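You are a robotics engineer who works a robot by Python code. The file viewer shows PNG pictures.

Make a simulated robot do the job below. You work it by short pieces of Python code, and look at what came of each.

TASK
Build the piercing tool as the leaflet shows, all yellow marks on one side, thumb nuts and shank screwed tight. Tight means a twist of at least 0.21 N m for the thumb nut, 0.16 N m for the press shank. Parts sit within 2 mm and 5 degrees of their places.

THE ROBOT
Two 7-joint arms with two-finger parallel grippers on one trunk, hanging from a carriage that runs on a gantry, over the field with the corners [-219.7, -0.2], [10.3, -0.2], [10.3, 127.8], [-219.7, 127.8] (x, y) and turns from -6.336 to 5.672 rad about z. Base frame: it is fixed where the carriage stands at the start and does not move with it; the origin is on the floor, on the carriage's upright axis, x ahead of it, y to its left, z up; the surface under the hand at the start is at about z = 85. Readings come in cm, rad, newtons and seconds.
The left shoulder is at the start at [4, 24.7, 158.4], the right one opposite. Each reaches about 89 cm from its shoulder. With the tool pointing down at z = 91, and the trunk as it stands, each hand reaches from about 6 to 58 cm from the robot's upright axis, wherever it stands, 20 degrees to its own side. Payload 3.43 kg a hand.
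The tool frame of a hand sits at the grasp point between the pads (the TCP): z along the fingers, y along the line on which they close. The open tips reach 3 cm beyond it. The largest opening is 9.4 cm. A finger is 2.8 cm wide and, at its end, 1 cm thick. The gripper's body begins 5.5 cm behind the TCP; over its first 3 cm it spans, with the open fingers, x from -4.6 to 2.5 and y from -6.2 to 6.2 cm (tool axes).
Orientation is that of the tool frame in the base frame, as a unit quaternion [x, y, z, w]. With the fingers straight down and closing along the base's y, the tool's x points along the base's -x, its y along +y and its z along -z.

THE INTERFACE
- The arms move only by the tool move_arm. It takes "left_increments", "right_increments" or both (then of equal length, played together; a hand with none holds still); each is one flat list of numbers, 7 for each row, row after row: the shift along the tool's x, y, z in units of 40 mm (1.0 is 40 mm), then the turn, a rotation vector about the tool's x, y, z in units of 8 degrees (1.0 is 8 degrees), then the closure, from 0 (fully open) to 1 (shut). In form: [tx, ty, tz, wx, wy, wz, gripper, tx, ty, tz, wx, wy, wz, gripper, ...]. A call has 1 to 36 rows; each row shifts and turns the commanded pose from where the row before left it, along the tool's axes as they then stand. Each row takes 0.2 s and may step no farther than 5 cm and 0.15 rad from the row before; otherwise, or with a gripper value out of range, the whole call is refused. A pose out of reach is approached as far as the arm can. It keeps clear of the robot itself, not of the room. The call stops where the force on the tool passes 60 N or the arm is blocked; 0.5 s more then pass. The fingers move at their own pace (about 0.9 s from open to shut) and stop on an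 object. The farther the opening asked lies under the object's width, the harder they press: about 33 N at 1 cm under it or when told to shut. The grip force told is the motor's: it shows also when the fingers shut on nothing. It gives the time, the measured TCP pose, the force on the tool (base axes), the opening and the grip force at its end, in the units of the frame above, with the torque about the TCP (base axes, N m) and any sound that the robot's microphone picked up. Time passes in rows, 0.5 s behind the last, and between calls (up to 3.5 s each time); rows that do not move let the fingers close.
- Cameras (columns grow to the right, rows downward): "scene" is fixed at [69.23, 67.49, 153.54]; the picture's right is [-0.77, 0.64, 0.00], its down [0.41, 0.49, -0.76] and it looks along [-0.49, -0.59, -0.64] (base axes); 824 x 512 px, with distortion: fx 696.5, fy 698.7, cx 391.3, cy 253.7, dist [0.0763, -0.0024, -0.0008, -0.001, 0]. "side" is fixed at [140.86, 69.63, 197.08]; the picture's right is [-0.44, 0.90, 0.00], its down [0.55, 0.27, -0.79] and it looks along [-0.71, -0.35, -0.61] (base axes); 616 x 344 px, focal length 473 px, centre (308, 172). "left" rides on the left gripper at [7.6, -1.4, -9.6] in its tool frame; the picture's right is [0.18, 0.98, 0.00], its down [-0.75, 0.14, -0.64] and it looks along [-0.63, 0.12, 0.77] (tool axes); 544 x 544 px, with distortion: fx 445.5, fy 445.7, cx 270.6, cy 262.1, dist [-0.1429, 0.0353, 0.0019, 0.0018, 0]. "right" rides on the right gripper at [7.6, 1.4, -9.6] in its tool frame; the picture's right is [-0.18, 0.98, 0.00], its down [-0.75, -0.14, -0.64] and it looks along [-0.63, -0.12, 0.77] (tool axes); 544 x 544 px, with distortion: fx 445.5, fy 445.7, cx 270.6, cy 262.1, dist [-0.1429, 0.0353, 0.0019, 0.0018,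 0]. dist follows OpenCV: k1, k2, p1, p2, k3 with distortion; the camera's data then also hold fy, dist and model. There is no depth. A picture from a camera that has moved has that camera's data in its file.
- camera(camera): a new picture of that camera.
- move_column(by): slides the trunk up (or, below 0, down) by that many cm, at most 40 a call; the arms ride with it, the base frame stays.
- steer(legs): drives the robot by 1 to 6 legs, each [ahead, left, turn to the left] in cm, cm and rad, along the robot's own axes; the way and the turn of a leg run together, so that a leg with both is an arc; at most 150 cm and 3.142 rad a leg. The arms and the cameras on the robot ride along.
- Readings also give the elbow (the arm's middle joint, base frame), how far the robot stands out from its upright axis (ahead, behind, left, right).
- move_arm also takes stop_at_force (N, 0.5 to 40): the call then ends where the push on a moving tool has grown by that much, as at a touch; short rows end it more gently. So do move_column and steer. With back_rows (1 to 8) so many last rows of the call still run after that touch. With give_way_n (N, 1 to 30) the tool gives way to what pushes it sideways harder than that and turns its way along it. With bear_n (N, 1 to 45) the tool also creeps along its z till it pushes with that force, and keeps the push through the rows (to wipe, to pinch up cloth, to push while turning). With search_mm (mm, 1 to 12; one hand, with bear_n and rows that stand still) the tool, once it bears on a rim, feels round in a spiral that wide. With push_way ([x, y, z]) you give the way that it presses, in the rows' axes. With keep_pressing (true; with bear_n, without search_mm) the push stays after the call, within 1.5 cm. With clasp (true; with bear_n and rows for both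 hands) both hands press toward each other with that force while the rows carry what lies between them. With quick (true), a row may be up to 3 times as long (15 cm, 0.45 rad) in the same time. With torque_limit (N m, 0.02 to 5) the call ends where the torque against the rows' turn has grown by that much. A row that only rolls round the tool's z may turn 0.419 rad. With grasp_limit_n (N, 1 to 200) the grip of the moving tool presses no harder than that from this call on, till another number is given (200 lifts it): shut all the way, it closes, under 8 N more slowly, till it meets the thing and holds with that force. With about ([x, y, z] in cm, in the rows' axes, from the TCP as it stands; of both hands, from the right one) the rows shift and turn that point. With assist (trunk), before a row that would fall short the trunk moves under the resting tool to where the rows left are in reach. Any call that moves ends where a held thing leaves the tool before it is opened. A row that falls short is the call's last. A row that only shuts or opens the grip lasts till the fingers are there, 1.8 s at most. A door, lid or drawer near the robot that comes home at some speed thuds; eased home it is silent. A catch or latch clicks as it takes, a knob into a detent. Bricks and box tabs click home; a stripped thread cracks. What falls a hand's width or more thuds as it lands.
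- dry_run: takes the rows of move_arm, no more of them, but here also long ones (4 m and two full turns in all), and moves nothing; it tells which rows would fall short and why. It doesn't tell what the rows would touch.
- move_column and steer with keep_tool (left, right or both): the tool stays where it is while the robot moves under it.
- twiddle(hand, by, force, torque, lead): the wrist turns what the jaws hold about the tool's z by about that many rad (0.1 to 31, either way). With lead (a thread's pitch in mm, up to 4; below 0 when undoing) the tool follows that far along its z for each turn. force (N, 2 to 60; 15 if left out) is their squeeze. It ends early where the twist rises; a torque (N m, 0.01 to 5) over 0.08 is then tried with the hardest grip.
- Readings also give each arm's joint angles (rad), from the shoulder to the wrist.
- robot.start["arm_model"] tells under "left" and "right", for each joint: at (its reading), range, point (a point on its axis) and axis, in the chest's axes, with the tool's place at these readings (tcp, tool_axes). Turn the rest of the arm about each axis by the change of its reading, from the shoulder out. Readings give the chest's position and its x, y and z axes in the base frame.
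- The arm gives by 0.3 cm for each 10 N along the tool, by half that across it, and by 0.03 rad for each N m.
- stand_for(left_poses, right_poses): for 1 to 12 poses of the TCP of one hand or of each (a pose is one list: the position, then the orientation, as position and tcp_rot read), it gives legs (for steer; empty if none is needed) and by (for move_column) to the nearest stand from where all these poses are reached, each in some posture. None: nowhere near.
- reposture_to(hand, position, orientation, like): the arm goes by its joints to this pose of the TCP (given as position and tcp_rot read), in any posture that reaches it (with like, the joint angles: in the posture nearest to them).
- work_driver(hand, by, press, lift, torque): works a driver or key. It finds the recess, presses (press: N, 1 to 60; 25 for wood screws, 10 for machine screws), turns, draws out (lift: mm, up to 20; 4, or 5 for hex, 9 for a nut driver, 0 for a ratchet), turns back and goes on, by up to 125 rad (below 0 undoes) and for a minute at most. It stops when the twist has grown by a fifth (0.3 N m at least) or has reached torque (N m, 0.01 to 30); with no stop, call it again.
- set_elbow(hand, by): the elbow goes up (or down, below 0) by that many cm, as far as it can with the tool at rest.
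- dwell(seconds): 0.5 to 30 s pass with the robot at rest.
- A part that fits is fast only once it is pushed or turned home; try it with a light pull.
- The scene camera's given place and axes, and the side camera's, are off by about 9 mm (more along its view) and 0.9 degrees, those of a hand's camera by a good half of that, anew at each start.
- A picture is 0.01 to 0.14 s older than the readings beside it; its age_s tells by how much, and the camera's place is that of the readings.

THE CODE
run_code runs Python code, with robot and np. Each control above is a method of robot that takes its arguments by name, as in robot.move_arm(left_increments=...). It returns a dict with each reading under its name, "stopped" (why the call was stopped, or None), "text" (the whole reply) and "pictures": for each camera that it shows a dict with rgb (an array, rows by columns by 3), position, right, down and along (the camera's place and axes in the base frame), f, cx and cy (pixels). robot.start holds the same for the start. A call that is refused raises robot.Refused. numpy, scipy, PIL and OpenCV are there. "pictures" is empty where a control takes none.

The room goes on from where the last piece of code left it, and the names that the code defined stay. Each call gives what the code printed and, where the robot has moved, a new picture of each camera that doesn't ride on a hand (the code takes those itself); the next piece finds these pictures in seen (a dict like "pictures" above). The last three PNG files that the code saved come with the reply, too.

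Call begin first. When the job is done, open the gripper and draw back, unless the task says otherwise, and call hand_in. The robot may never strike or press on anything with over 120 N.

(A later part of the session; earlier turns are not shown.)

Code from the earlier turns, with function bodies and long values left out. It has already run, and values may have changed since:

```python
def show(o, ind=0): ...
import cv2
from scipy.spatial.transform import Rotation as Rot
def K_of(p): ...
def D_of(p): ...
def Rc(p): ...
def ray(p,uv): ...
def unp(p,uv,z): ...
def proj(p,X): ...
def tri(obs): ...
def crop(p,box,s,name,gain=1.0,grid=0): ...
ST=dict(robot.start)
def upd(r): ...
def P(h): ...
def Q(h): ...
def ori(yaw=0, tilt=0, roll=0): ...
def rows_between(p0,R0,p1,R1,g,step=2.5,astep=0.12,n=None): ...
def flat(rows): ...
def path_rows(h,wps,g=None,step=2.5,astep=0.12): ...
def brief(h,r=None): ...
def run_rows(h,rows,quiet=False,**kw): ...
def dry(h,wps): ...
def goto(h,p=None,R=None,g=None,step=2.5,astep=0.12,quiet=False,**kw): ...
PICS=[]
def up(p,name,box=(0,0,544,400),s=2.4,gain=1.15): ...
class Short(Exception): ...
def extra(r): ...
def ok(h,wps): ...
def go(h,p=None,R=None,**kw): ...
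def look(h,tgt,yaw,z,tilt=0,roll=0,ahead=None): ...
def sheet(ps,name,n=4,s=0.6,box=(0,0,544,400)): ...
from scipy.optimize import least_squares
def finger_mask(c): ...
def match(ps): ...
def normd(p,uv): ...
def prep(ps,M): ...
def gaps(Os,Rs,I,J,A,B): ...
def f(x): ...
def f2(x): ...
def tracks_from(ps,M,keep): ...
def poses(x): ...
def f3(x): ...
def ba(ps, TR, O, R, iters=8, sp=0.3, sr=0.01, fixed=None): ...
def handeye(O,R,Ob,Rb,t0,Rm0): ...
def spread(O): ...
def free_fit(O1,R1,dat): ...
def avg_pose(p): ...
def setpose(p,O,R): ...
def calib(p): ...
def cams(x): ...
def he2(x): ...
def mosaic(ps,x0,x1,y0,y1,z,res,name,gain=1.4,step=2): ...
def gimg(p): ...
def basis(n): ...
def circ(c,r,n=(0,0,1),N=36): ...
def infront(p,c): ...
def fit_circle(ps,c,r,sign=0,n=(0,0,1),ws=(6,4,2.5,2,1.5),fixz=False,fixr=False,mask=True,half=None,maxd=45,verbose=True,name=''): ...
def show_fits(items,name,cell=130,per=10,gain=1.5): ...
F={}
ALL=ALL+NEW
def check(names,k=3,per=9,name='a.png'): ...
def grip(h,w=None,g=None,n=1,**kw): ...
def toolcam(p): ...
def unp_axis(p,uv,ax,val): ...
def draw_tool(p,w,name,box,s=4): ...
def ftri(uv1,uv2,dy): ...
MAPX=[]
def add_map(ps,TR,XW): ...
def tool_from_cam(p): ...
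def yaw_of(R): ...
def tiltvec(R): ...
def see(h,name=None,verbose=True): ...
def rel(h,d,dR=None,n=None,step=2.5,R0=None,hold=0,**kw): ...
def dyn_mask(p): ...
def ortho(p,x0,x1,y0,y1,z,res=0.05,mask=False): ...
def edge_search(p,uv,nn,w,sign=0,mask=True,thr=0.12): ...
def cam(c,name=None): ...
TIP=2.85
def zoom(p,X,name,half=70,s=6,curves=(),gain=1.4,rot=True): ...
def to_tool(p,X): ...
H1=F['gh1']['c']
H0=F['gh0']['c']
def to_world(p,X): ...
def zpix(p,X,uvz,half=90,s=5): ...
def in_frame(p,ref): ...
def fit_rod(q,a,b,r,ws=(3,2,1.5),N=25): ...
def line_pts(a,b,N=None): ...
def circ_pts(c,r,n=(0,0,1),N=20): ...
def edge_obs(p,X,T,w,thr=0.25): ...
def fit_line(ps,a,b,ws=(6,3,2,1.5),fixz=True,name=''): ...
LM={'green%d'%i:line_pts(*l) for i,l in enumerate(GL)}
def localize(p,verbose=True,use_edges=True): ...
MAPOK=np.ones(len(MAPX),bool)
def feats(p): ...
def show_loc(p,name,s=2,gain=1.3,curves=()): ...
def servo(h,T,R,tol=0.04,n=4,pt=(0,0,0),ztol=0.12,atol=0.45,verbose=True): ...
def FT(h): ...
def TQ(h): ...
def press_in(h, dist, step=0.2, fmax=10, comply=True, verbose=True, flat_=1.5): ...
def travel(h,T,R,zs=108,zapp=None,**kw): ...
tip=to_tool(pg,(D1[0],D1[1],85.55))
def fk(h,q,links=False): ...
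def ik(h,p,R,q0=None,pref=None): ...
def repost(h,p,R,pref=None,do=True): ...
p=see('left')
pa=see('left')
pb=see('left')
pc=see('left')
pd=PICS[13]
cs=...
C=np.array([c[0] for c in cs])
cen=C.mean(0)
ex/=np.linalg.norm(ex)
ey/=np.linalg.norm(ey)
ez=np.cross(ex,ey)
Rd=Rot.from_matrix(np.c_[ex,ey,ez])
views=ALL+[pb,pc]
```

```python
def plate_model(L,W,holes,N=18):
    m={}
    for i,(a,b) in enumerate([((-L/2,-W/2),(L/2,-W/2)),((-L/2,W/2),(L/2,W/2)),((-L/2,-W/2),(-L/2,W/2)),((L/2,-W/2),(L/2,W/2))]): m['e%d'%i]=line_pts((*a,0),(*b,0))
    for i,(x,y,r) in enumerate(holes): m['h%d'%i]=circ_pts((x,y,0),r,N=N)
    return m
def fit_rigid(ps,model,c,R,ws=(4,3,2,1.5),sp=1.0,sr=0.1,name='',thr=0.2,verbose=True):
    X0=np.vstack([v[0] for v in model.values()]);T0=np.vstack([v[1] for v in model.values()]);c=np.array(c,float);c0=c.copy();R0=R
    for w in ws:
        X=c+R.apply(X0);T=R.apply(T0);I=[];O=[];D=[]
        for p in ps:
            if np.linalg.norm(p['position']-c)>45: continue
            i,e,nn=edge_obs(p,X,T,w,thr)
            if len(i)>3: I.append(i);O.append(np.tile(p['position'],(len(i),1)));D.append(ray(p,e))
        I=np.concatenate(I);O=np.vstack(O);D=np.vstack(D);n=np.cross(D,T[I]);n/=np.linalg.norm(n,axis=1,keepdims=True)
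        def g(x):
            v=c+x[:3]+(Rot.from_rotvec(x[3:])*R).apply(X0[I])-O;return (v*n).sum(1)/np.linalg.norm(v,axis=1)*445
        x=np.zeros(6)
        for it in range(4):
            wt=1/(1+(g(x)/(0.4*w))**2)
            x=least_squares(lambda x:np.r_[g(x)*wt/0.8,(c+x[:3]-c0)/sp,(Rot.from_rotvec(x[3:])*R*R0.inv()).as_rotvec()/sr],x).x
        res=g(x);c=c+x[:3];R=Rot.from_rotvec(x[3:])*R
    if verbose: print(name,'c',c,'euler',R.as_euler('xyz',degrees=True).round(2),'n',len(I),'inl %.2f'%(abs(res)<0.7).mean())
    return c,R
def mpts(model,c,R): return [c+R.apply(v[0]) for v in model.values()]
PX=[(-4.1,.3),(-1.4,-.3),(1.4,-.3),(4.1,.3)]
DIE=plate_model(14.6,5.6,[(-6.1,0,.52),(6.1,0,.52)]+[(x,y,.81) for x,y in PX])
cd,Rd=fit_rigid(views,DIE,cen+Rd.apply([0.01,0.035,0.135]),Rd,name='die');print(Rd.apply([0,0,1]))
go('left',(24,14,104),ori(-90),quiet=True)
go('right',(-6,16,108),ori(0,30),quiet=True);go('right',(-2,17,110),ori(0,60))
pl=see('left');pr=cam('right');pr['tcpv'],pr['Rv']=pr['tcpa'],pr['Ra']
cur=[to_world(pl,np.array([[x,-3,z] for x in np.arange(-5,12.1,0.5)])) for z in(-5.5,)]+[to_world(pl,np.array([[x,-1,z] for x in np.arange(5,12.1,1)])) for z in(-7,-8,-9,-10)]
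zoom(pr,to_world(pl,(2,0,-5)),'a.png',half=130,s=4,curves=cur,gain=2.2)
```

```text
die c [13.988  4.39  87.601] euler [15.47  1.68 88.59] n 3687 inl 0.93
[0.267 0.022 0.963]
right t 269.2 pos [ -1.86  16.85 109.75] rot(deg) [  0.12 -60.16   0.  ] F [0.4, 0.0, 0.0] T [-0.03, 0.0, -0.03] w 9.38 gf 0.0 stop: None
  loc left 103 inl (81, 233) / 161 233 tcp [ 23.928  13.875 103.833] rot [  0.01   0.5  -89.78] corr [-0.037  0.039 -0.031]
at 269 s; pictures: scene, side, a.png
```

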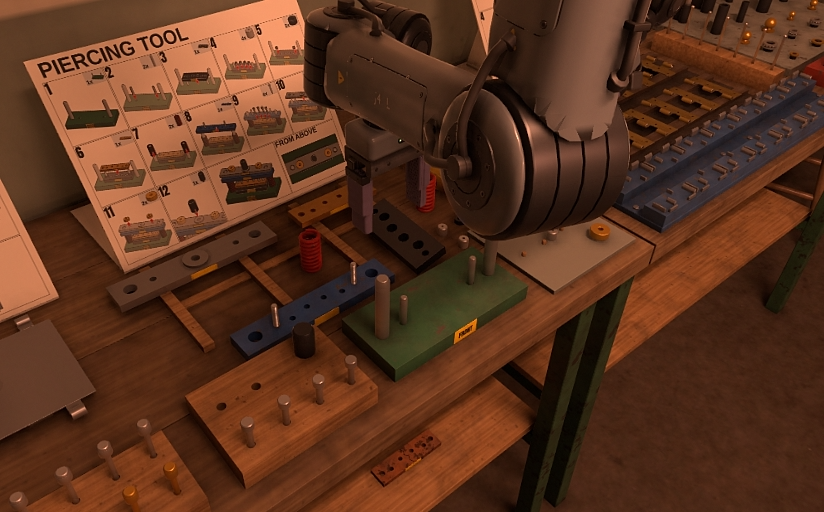

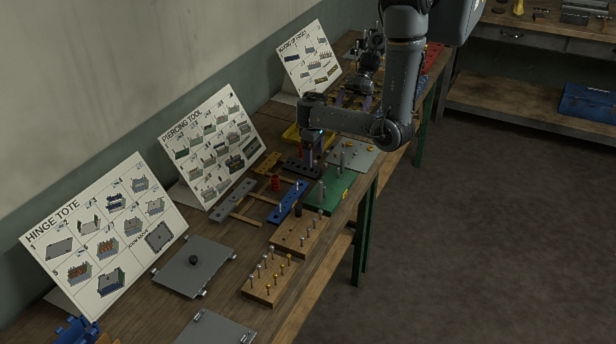

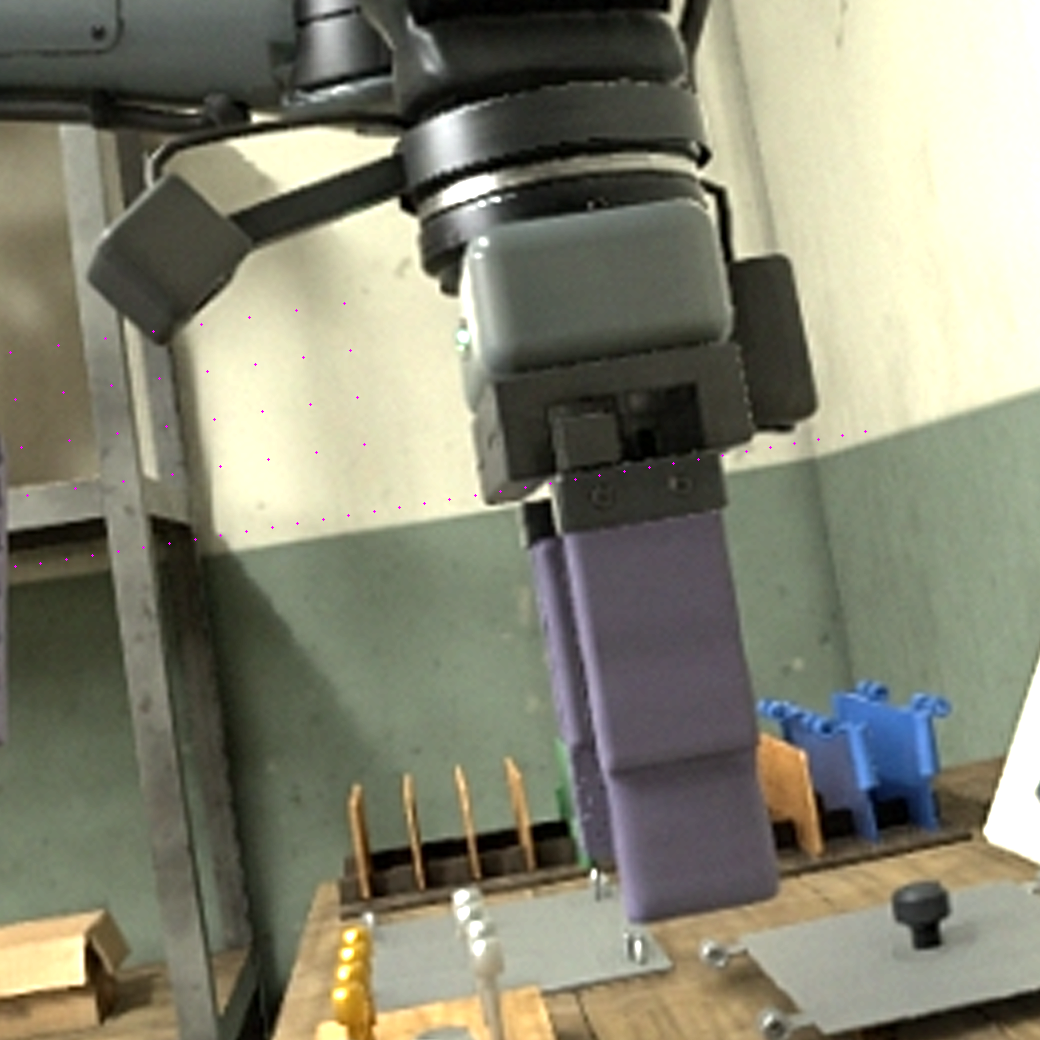

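```python
go('right',(-8,18,108),ori(0,25),quiet=True);go('right',(-18,16,106),ori(-60,0),quiet=True)
grip('left',7.0,quiet=True)
FLIP=Rot.from_euler('x',180,degrees=True)
Rg=Rd*FLIP;nz=Rd.apply([0,0,1]);Tg=cd+nz*(TIP-0.92)
go('left',(16,5,104),ori(-90),quiet=True)
go('left',Tg+nz*9,Rg)
go('left',Tg+nz*3,Rg,step=1.2,stop_at_force=6)
p=servo('left',Tg+nz*2.0,Rg,n=3,tol=0.06)
grip('left',6.5,quiet=True)
p=see('left');show_loc(p,'a.png',gain=2,curves=mpts(DIE,cd,Rd))
```

```text
left t 276.2 pos [16.83  4.61 98.08] rot(deg) [-13.2   11.02 -91.27] F [-0.5, 0.4, -0.3] T [0.02, -0.01, 0.04] w 7.02 gf 0.0 stop: None
left t 279.0 pos [15.27  4.43 92.19] rot(deg) [-13.33  10.64 -91.28] F [-0.4, 0.3, 0.4] T [-0.02, -0.03, -0.01] w 7.02 gf 0.0 stop: None
  servo err [-0.235  0.101 -0.801] ang [0.18 0.2  0.22] inl (2, 8)
  servo err [-0.08  -0.031 -0.003] ang [0.03 0.11 0.3 ] inl (4, 2)
  servo err [ 0.011 -0.016 -0.102] ang [0.1  0.16 0.15] inl (5, 6)
  loc left 108 inl (6, 7) / 19 7 tcp [15.037  4.487 91.509] rot [ -1.49  15.39 -91.14] corr [-0.025 -0.012 -0.01 ]
at 281 s; pictures: scene, side, a.png
```

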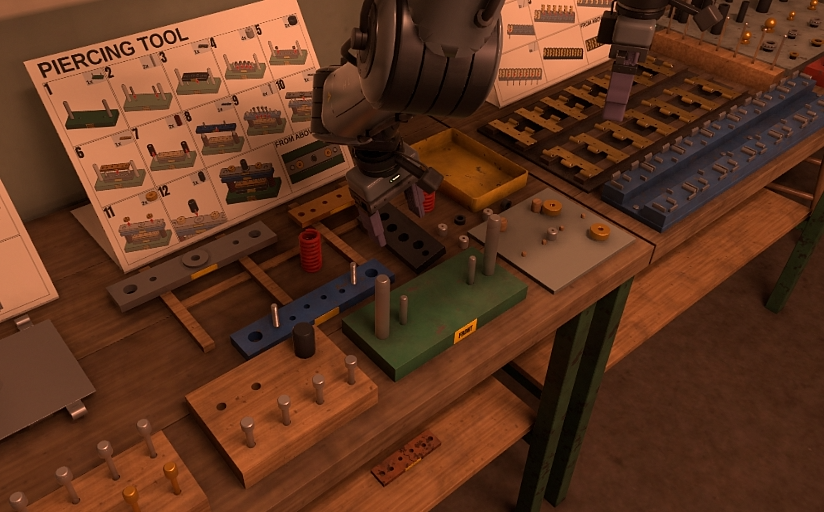

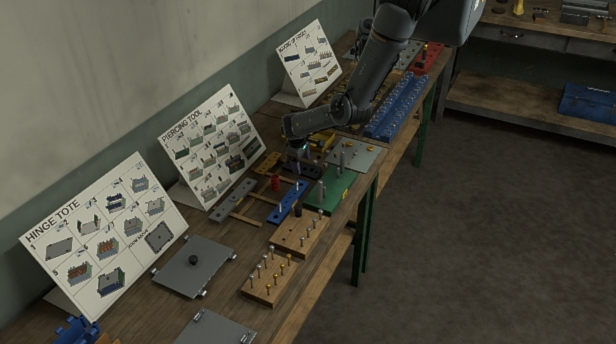

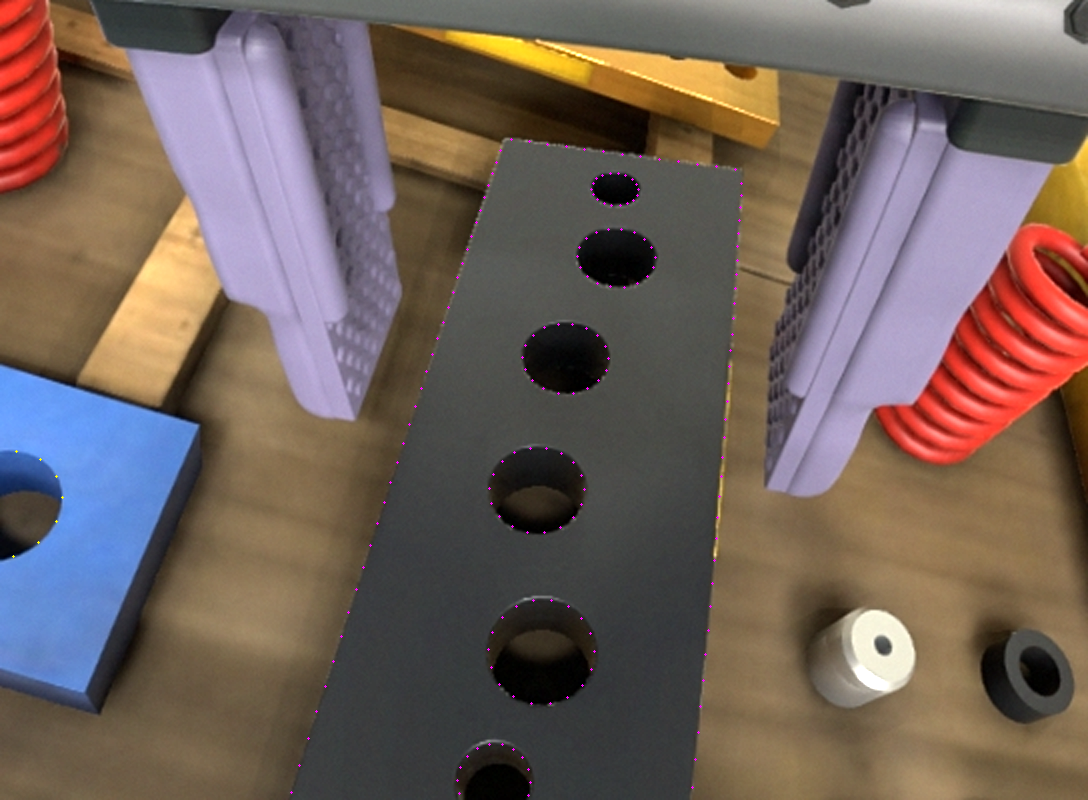

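```python
rel('left',Tg-p['tcpv'],step=0.4,stop_at_force=4,R0=p['Rv'])
p=see('left');print(to_tool(p,cd))
grip('left',g=1.0,n=2,quiet=True);grip('left',g=1.0,n=3)
pg=see('left')
rel('left',np.array([0.1,0,1.5]),step=0.3,hold=3)
rel('left',(0,0,3),step=0.6,hold=3)
p=see('left');q=toolcam(p)
c_t,R_t=fit_rigid([q],DIE,to_tool(pg,cd),pg['Rv'].inv()*Rd,ws=(8,5,3,2,1.5),name='in hand')
show_loc(p,'a.png',gain=2,curves=[to_world(p,C) for C in mpts(DIE,c_t,R_t)])
```

```text
left t 282.3 pos [14.58  4.4  89.35] rot(deg) [-13.18  10.75 -90.72] F [0.6, 0.4, -0.2] T [-0.02, 0.01, -0.01] w 6.51 gf 0.1 stop: None
  loc left 109 inl (1, 0) / 9 0 tcp [14.524  4.375 89.333] rot [ -1.41  15.3  -91.12] corr [-0.027  0.032 -0.008]
[ 0.057 -0.061  1.812]
left t 284.4 pos [14.56  4.37 89.37] rot(deg) [-13.19  11.14 -90.94] F [-1.6, 0.5, 0.6] T [0.36, -0.06, -0.01] w 5.57 gf 32.8 stop: None
  loc left 110 inl (3, 0) / 17 0 tcp [14.482  4.34  89.329] rot [ -1.15  15.52 -91.3 ] corr [-0.063  0.023  0.005]
left t 287.1 pos [14.72  4.53 90.91] rot(deg) [-13.32  10.88 -90.79] F [0.0, 0.4, -8.7] T [0.02, -0.07, 0.0] w 5.57 gf 32.4 stop: None
left t 288.8 pos [14.71  4.38 93.86] rot(deg) [-13.32  10.88 -90.79] F [-0.7, -0.9, -9.5] T [-0.01, -0.04, -0.01] w 5.57 gf 32.3 stop: None
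  loc left 111 inl (11, 6) / 15 11 tcp [14.65   4.413 93.884] rot [ -1.34  15.4  -91.23] corr [-0.079  0.026 -0.021]
in hand c [-0.011  0.047  1.864] euler [179.61  -0.45   0.18] n 146 inl 0.78
at 289 s; pictures: scene, side, a.png
```

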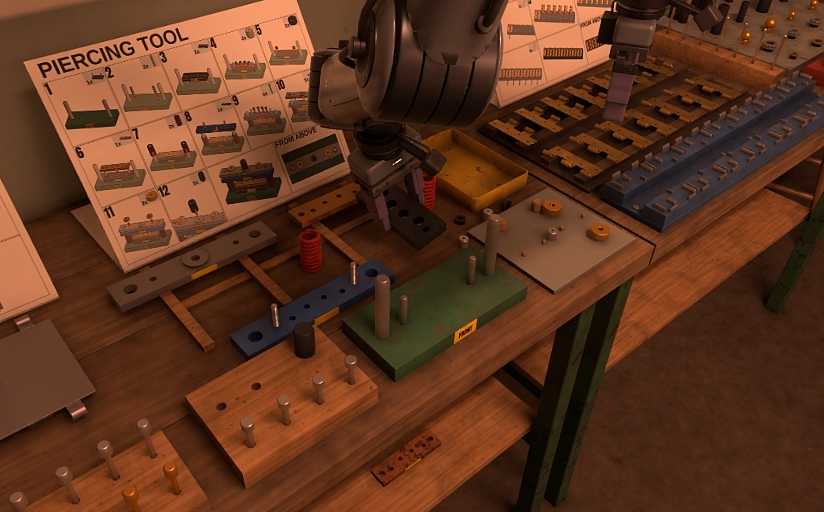

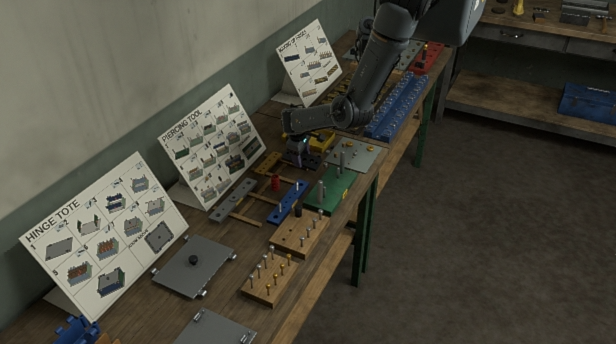

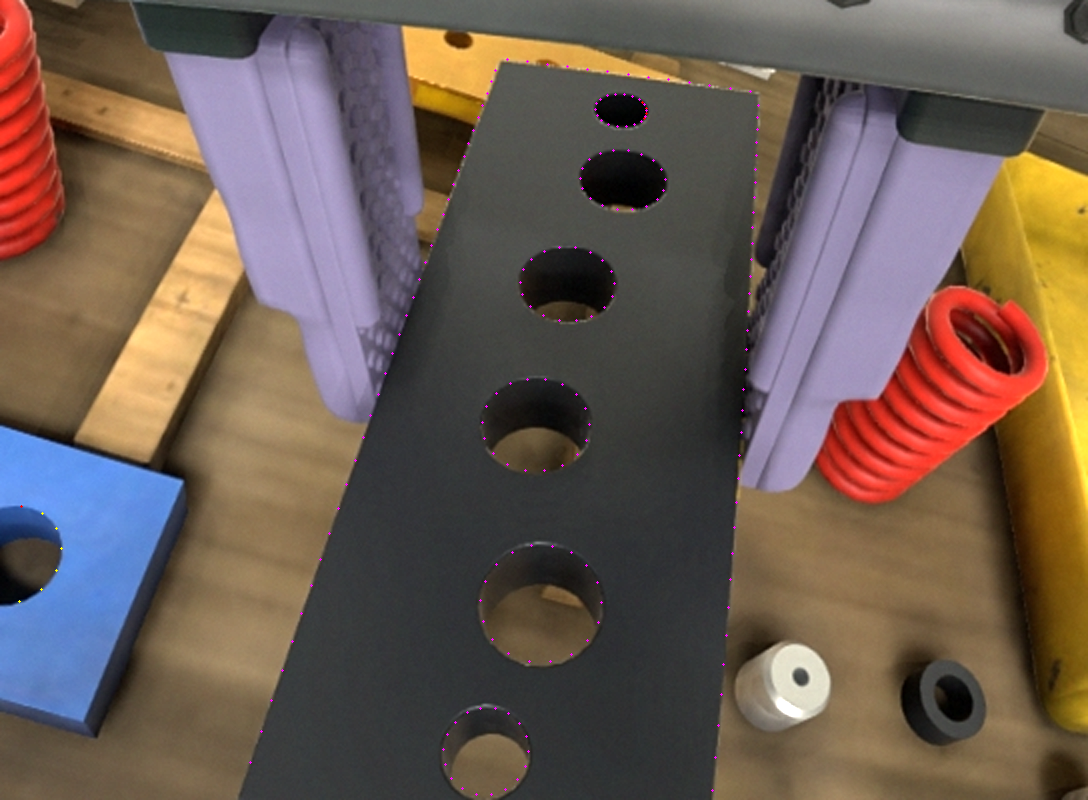

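```python
HELD={'left':None,'right':None}
def box_pts(L,W,T,c,R,m=0.1): return c+R.apply(np.array([[x,y,z] for x in np.linspace(-L/2-m,L/2+m,9) for y in(-W/2-m,W/2+m) for z in(m,-T-m)]))
_ec=edge_obs
def see(h,name=None,verbose=True):
    p=cam(h,name);m0=dyn_mask(p).copy()
    if HELD[h] is not None:
        q=toolcam(p);C=HELD[h];cc=(C-q['position'])@Rc(q);C=C[(cc[:,2]>1)&(np.hypot(cc[:,0],cc[:,1])<1.2*cc[:,2])]
        cv2.fillConvexPoly(p['mask'],cv2.convexHull(np.round(proj(q,C)).astype(np.int32)),0)
    localize(p,verbose=verbose);p['mask']=m0
    return p
def forget(x0,x1,y0,y1,zmin=85.6,lm=()):
    X=np.array(MAPX);MAPOK[(X[:,0]>x0)&(X[:,0]<x1)&(X[:,1]>y0)&(X[:,1]<y1)&(X[:,2]>zmin)]=False
    for k in lm: LM.pop(k,None)
forget(10.5,17.5,-3.5,12.2,86.45,lm=['gh0','gh1'])
HELD['left']=box_pts(14.6,5.6,1.4,c_t,R_t)
CB=(H0+H1)/2;CB[2]=87.615;RB=Rot.from_euler('z',np.arctan2(*(H1-H0)[[1,0]]));print(CB,RB.as_euler('xyz',degrees=True))
def tool_for(c,R,c_t,R_t):
    Rt=R*R_t.inv();return np.array(c)-Rt.apply(c_t),Rt
T,R=tool_for(CB+[0,0,1.4+5.5],RB,c_t,R_t);print(T,np.degrees(tiltvec(R)))
print(ok('left',[((15,5,104),ori(-91)),((T[0],10,104),ori(-150)),((T[0],T[1],104),R),((T[0],T[1],90.8),R)]))
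go('left',(15,5,104),ori(-91),step=1.5,astep=0.05,quiet=True)
go('left',(T[0],10,104),ori(-150),step=1.5,astep=0.08,quiet=True)
go('left',(T[0],T[1],104),R,step=1.5,astep=0.08)
p=see('left');c_t,R_t=fit_rigid([toolcam(p)],DIE,c_t,R_t,name='in hand')
show_loc(p,'a.png',gain=1.6,curves=[to_world(p,C) for C in mpts(DIE,c_t,R_t)]);print(ST['left_joint angles'])
```

```text
[19.814 19.259 87.615] [ 0.     0.    -0.075]
[19.81  19.293 96.379] [   0.388   -0.449 -179.9  ]
True
left t 295.6 pos [ 19.78  19.22 104.  ] rot(deg) [ -0.9   -0.18 179.88] F [0.2, 0.4, -8.6] T [-0.03, -0.03, -0.04] w 5.57 gf 32.8 stop: None
  loc left 112 inl (9, 34) / 19 38 tcp [ 19.825  19.276 103.968] rot [  0.17  -0.59 179.88] corr [ 0.016  0.018 -0.017]
in hand c [-0.02   0.05   1.839] euler [-179.11    0.05    0.27] n 139 inl 0.79
[0.052, 0.405, -0.716, 1.724, -1.372, -1.234, 0.539]
at 296 s; pictures: scene, side, a.png
```

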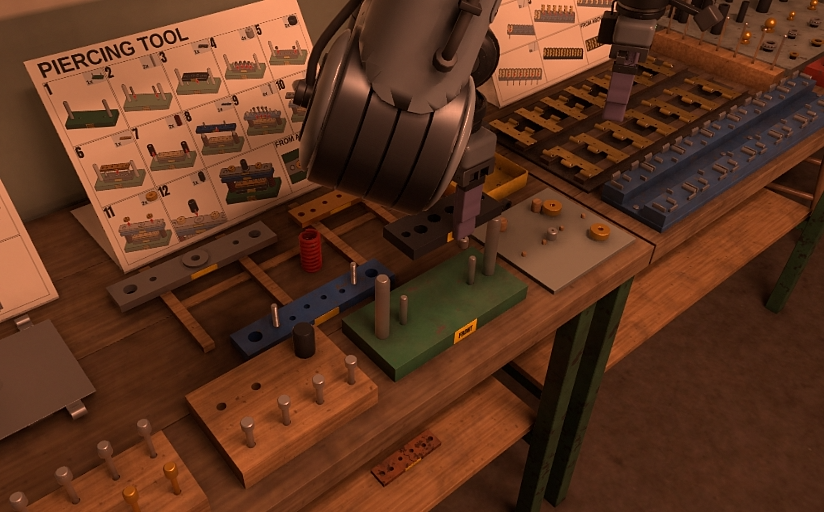

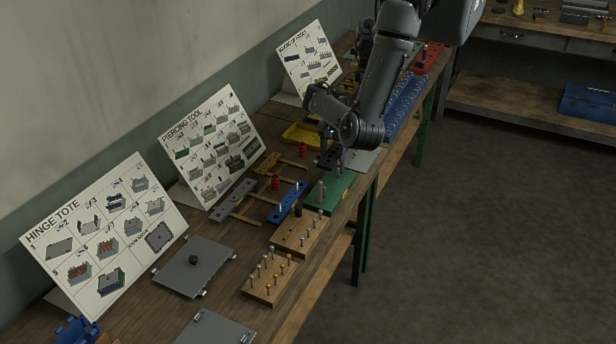

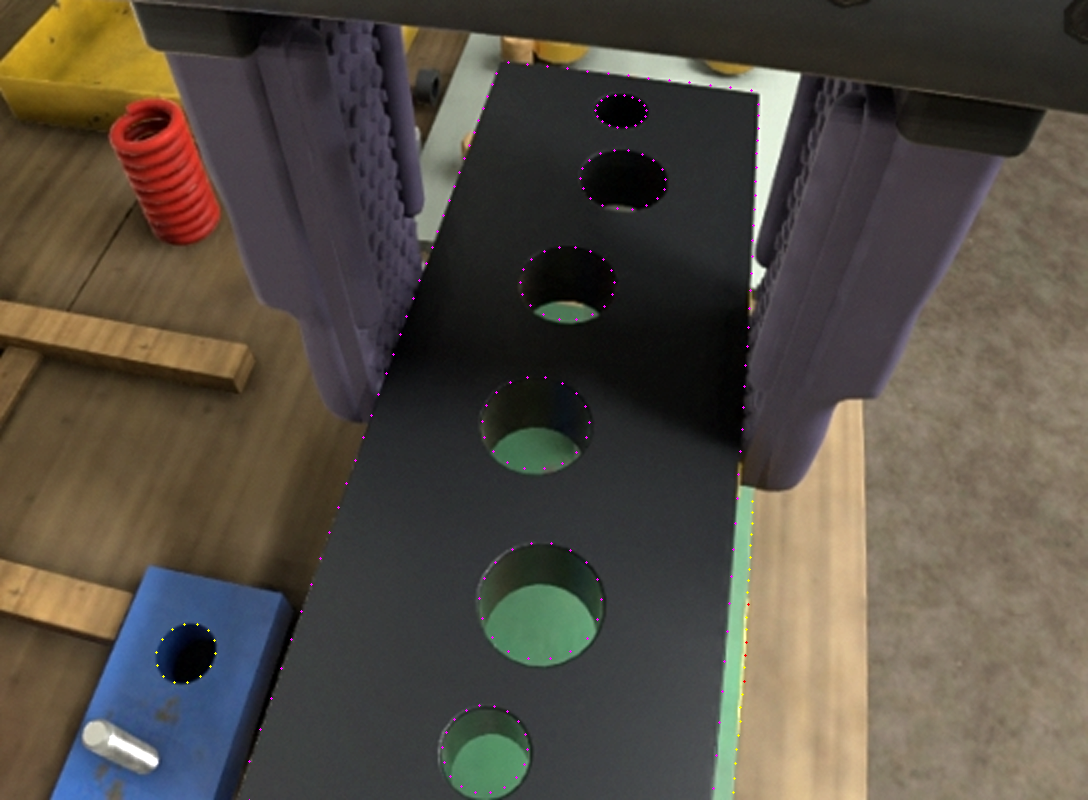

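```python
c_t=np.array([-0.01,0.048,1.85]);R_t=Rot.from_euler('xyz',[180,-0.2,0.22],degrees=True)
T,R=tool_for(CB+[0,0,1.4+4.53+0.5],RB,c_t,R_t)
go('left',T+[0,0,0.8],R,step=1.0,stop_at_force=6)
p=servo('left',T,R,n=4)
DT=[H0+[0,0,4.53],H1+[0,0,4.53]]
def hole_err(p,c_t,R_t,xs,targets,depth):
    for x,t in zip(xs,targets): print('   hole-target',(to_world(p,c_t+R_t.apply([x,0,-depth]))-t).round(3))
hole_err(p,c_t,R_t,(-6.1,6.1),DT,1.4)
show_loc(p,'a.png',gain=1.8,curves=[circ(d,0.36) for d in DT])
zoom(p,DT[1],'b.png',half=40,s=7,curves=[circ(DT[1],0.36),to_world(p,circ(c_t+R_t.apply([6.1,0,-1.4]),0.52))],gain=1.8)
```

```text
left t 299.5 pos [19.75 19.5  96.69] rot(deg) [   0.36    0.72 -179.65] F [0.0, -0.2, -8.0] T [-0.02, -0.01, -0.04] w 5.57 gf 33.2 stop: None
  servo err [-0.005 -0.232 -0.755] ang [-0.46  0.05 -0.26] inl (2, 48)
  servo err [ 0.067  0.059 -0.044] ang [ 0.31  0.16 -0.25] inl (0, 55)
  servo err [ 0.012 -0.037 -0.046] ang [ 0.32  0.1  -0.13] inl (0, 50)
   hole-target [-0.009  0.004  0.53 ]
   hole-target [-0.003  0.033  0.562]
at 301 s; pictures: scene, side, a.png, b.png
```

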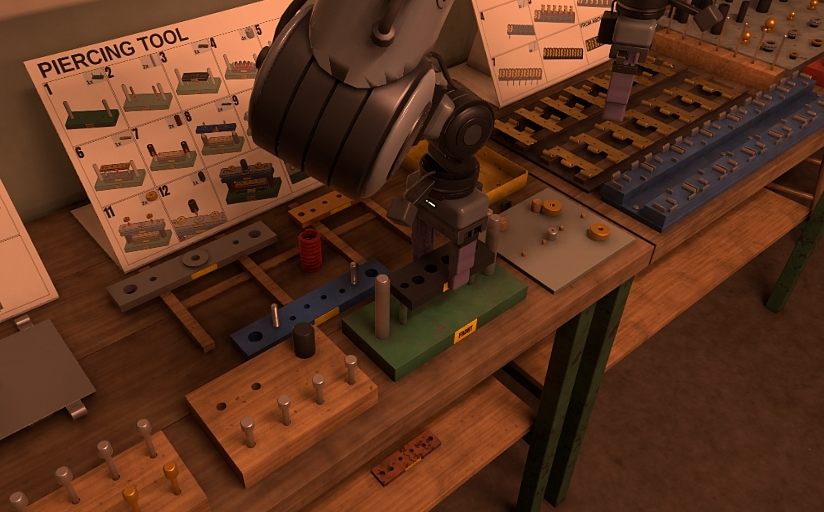

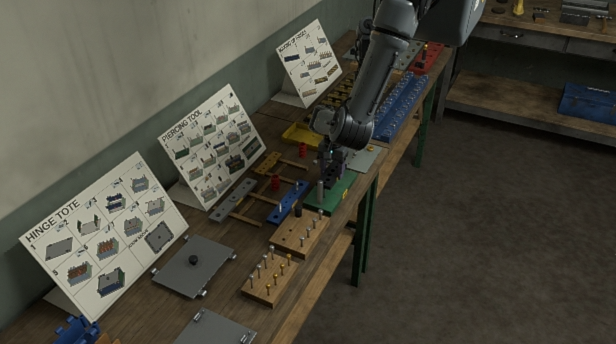

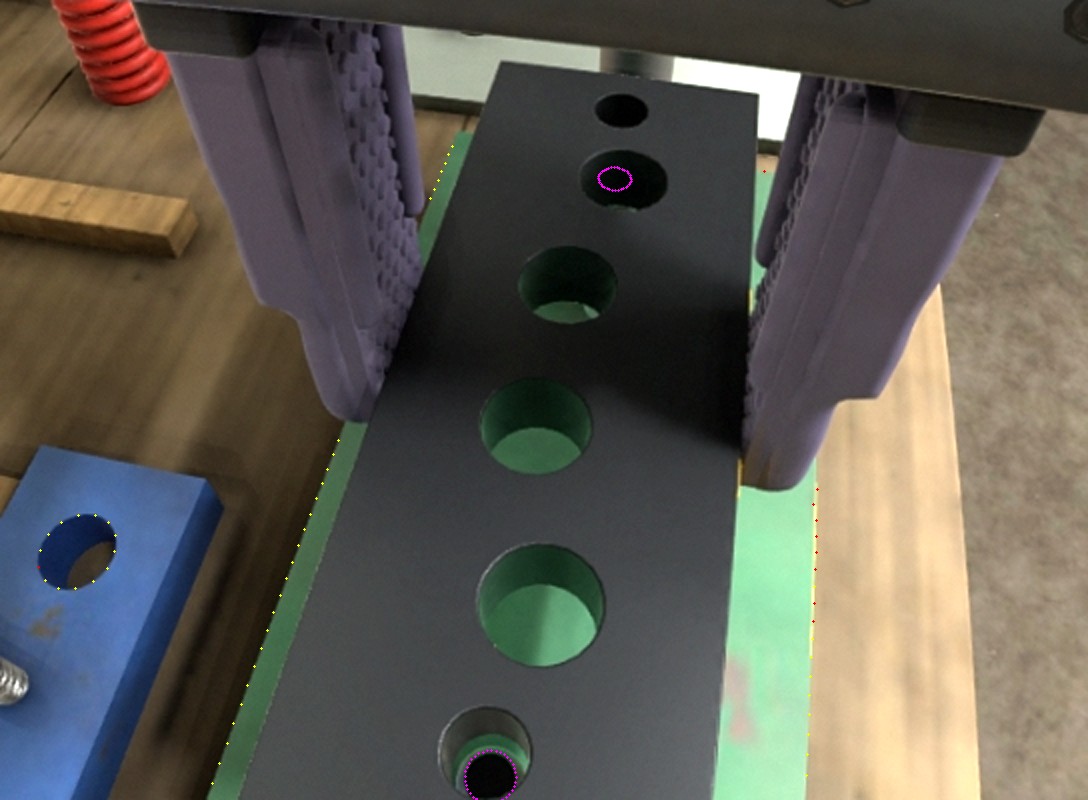

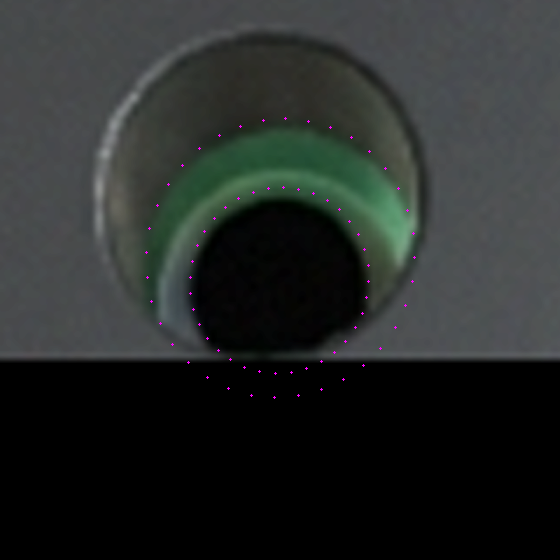

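```python
okk=press_in('left',1.4,step=0.2,fmax=-3)
if okk: okk=press_in('left',3.2,step=0.4,fmax=-3)
if okk: okk=press_in('left',0.9,step=0.15,fmax=-1)
p=see('left');hole_err(p,c_t,R_t,(-6.1,6.1),[H0,H1],1.4)
show_loc(p,'a.png',gain=1.8,s=1.5)
```

```text
down 0.20 [19.84 19.35 95.79] F [ 0.6  0.5 -9.2] T [0.01 0.01 0.02]
   down 0.40 [19.74 19.34 95.6 ] F [ 0.5  0.  -9. ] T [ 0.01 -0.01 -0.01]
   down 0.60 [19.84 19.23 95.23] F [-0.3 -0.5 -9. ] T [ 0.   -0.02  0.01]
   down 0.80 [19.79 19.37 95.11] F [ 0.9 -0.6 -8.8] T [ 0.   -0.03 -0.03]
   down 1.00 [19.9  19.27 94.96] F [ 0.6  0.4 -8.4] T [0.01 0.01 0.  ]
   down 1.20 [19.91 19.43 94.8 ] F [ 0.4  0.8 -9.1] T [ 0.   -0.02 -0.01]
   down 1.40 [19.8  19.34 94.46] F [-1.  -0.7 -9.9] T [-0.01  0.01  0.  ]
   down 0.40 [19.89 19.28 94.09] F [ 0.3  0.1 -9.5] T [ 0.01  0.   -0.01]
   down 0.80 [19.75 19.25 93.77] F [-0.9  0.5 -9.1] T [0.03 0.01 0.02]
   down 1.20 [20.1  19.29 93.36] F [ 0.3  0.3 -9. ] T [-0.03 -0.04  0.  ]
   down 1.60 [19.9  19.25 93.05] F [ 0.5  0.9 -8.7] T [ 0.01 -0.02 -0.02]
   down 2.00 [19.97 19.41 92.34] F [ 0.5 -0.9 -9. ] T [-0.01  0.01 -0.02]
   down 2.40 [19.92 19.32 92.29] F [-0.4  0.2 -8.7] T [ 0.    0.03 -0.02]
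   down 2.80 [19.82 19.32 91.66] F [-0.8  0.2 -9. ] T [ 0.02 -0.01  0.04]
   down 3.20 [19.79 19.45 91.38] F [ 0.1 -0.7 -9. ] T [-0.02  0.02  0.01]
   down 0.15 [19.9  19.38 91.18] F [-0.6  0.2 -8.9] T [0.01 0.05 0.02]
   down 0.30 [19.71 19.3  91.06] F [-0.7  0.  -8.1] T [ 0.01  0.07 -0.03]
   down 0.45 [19.7  19.3  91.04] F [-0.9 -0.6 -4.9] T [ 0.11 -0.06 -0.01]
   down 0.60 [19.69 19.28 91.03] F [-0.9 -0.1  1.2] T [ 0.29 -0.11  0.05]
  loc left 116 inl (0, 39) / 0 40 tcp [19.735 19.328 91.047] rot [   0.11   -0.02 -179.63] corr [0.003 0.037 0.005]
   hole-target [-0.095  0.003  0.197]
   hole-target [-0.09   0.052  0.169]
at 318 s; pictures: scene, side, a.png
```

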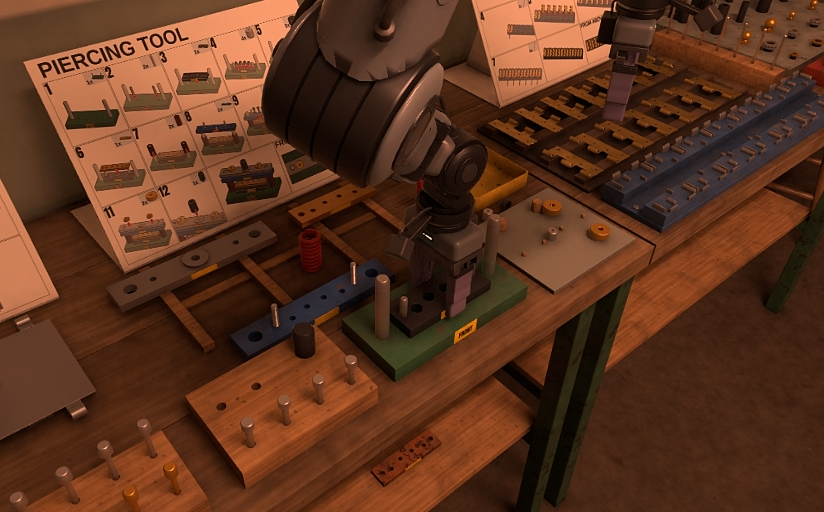

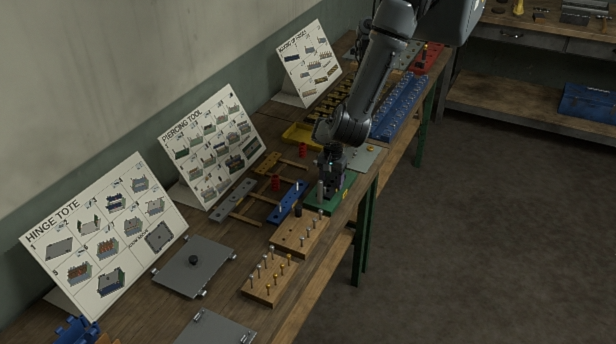

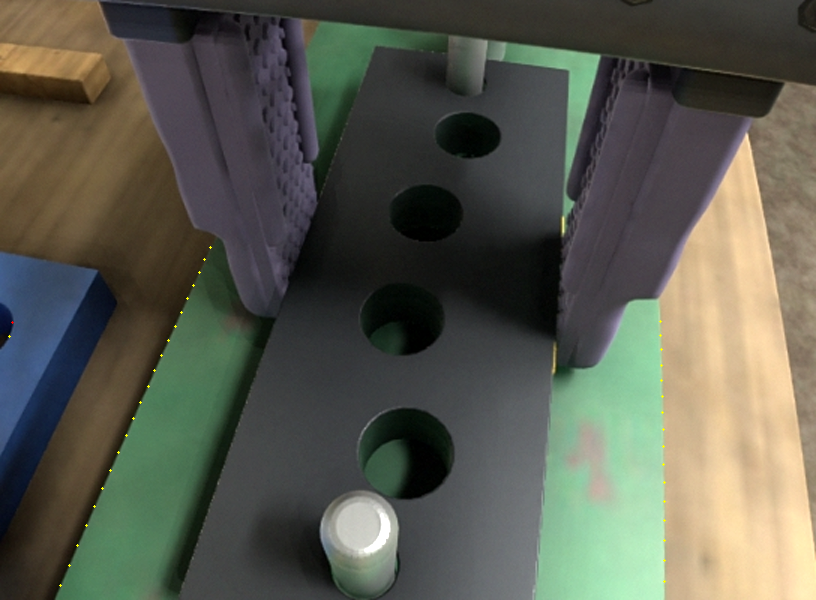

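```python
grip('left',6.8,n=2);HELD['left']=None
rel('left',(0,0,4),step=0.8,stop_at_force=6,quiet=True);pa=see('left')
rel('left',(0,0,9),step=2,quiet=True);pb=see('left')
go('left',(20,22,103),ori(-90),quiet=True);pc=see('left')
go('left',(22,24,103),ori(-120,25),quiet=True);pd=see('left')
cd,Rd=fit_rigid([pa,pb,pc,pd],DIE,CB+[0,0,1.5],RB,name='die placed',ws=(6,4,2,1.5))
for nm,xy in [('dp%d'%i,xy) for i,xy in enumerate(PX)]: F[nm]=fit_circle([pa,pb,pc,pd],cd+Rd.apply([*xy,0]),0.81,1,ws=(3,2,1.5),name=nm)
zoom(pd,CB+[0,2,1],'a.png',half=150,s=3.5,gain=1.8,curves=mpts(DIE,cd,Rd)+[line_pts(CB+[-7.3,2.8,0],CB+[7.3,2.8,0])[0]])
```

```text
left t 319.5 pos [19.7  19.3  91.04] rot(deg) [   0.      0.   -179.77] F [-0.4, -0.4, 0.5] T [0.02, 0.0, -0.03] w 6.78 gf 0.1 stop: None
  loc left 117 inl (4, 76) / 6 85 tcp [19.983 19.311 94.62 ] rot [   0.1    -0.11 -179.69] corr [-0.005  0.069 -0.052]
  loc left 118 inl (14, 111) / 41 121 tcp [ 20.007  19.34  103.728] rot [  -0.04    0.04 -179.79] corr [-0.029 -0.048 -0.069]
  loc left 119 inl (47, 173) / 88 175 tcp [ 19.936  21.89  102.857] rot [  0.03   0.04 -89.76] corr [-0.025  0.064 -0.012]
  loc left 120 inl (25, 205) / 50 210 tcp [ 21.799  24.021 102.922] rot [ -22.09   12.27 -120.14] corr [-0.009 -0.054 -0.091]
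die placed c [19.895 19.294 89.18 ] euler [-0.78 -0.05  0.13] n 646 inl 0.86
dp0 c [15.813 19.597 89.205] dia 1.647 views 4 med 0.013
dp1 c [18.514 19.002 89.209] dia 1.639 views 4 med 0.014
dp2 c [21.304 19.013 89.204] dia 1.639 views 4 med 0.013
dp3 c [23.991 19.62  89.217] dia 1.639 views 4 med 0.012
at 328 s; pictures: scene, side, a.png
```

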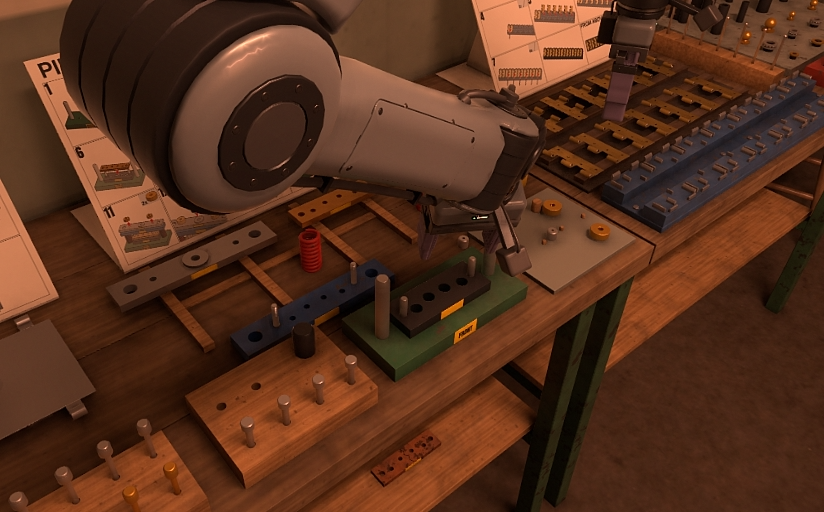

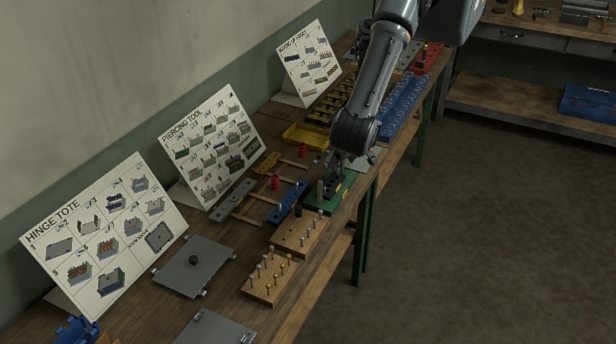

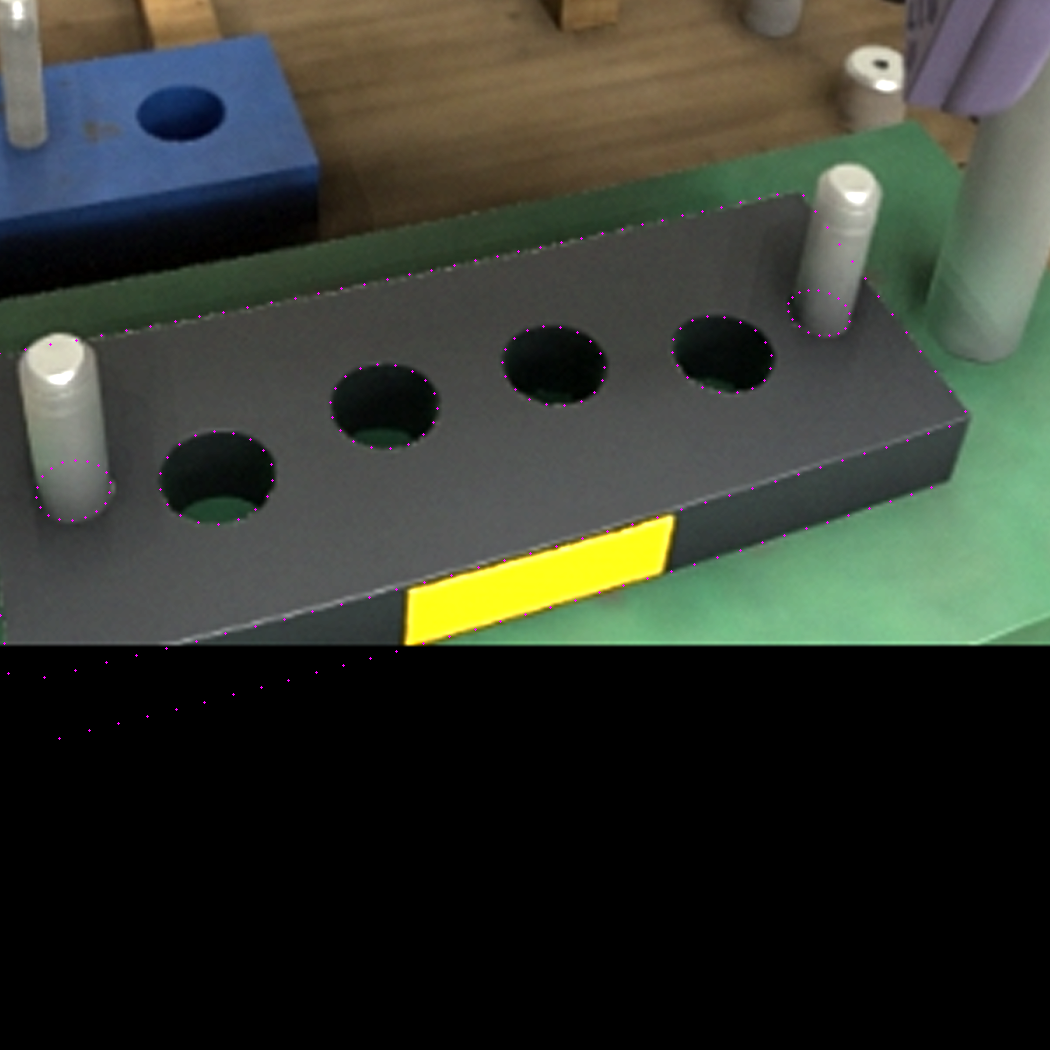

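```python
for i in range(4): LM['dp%d'%i]=circ_pts(F['dp%d'%i]['c'],0.82,N=16)
cd=np.array([19.905,19.305,89.205]);Rd=Rot.from_euler('z',0.14,degrees=True)
for k,v in DIE.items():
    if k[0]=='e': LM['die_'+k]=(cd+Rd.apply(v[0]),Rd.apply(v[1]))
go('left',(24,10,106),ori(-90),quiet=True);print(ST['left_joint angles'])
r=upd(robot.steer(legs=[[0,-14,0]]));extra(r);print(ST['robot x, y, heading'],P('left'),P('right'))
r=upd(robot.set_elbow(hand='left',by=-10));extra(r);print(ST['left_joint angles'],ST['left_elbow'])
BV=[]
for T,yw in [((8,11,102),-90),((2,10,101),-45),((-3,19,101),-90),((2,16,102),-135)]:
    try: go('left',T,ori(yw),quiet=True)
    except Short: continue
    BV.append(see('left'))
vs=[p for p in ALL if np.linalg.norm(p['position'][:2]-[0,12])<22]+BV
for nm,c in [('bu0',(6.66,10.9,86.93)),('bu1',(7.16,6.74,86.93)),('bu2',(-1.19,8.4,86.93)),('bu3',(-4.46,18.68,87.55))]:
    F[nm]=fit_circle(vs,c,0.175,1,ws=(3,2,1.5),name=nm)
it=[]
for nm in ['bu0','bu1','bu2','bu3']:
    u=sorted(F[nm]['used'],key=lambda p:np.linalg.norm(p['position']-F[nm]['c']))
    for p in u[:6]: it.append((p,[circ(F[nm]['c']-[0,0,0.2],0.8,N=12),circ(F[nm]['c']-[0,0,1.4],0.8,N=12)]))
show_fits(it,'a.png',cell=200,per=6,gain=1.3)
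```

```text
[0.358, 0.503, -0.824, 1.585, -1.429, -0.958, 2.168]
[-5.78, 45.49, -1.579] [ 10.44   9.94 105.92] [-31.65  16.03 106.01]
   >> left hand out of reach, approached as far as the arm can: row 1
[0.33, 0.483, -0.775, 1.576, -1.447, -0.986, 2.143] [32.38, 28.97, 133.81]
  loc left 121 inl (47, 141) / 88 142 tcp [  7.945  10.921 101.949] rot [  0.11  -0.32 -90.04] corr [-0.028  0.069  0.018]
  loc left 122 inl (51, 137) / 94 156 tcp [  2.076  10.079 101.152] rot [ -0.03   0.49 -44.83] corr [-0.022  0.002 -0.055]
  loc left 123 inl (59, 55) / 91 55 tcp [ -3.128  18.904 100.865] rot [  0.02  -0.13 -90.18] corr [-0.028  0.031 -0.033]
  loc left 124 inl (78, 37) / 116 39 tcp [  1.85   16.19  101.886] rot [  -0.31    0.16 -135.03] corr [ 0.028  0.008 -0.003]
bu0 c [ 6.661 10.897 86.74 ] dia 0.356 views 20 med 0.010
bu1 c [ 7.172  6.734 86.743] dia 0.347 views 19 med 0.010
bu2 c [-1.192  8.389 86.744] dia 0.345 views 17 med 0.010
bu3 c [-4.454 18.677 87.558] dia 0.341 views 13 med 0.012
at 338 s; pictures: scene, side, a.png
```

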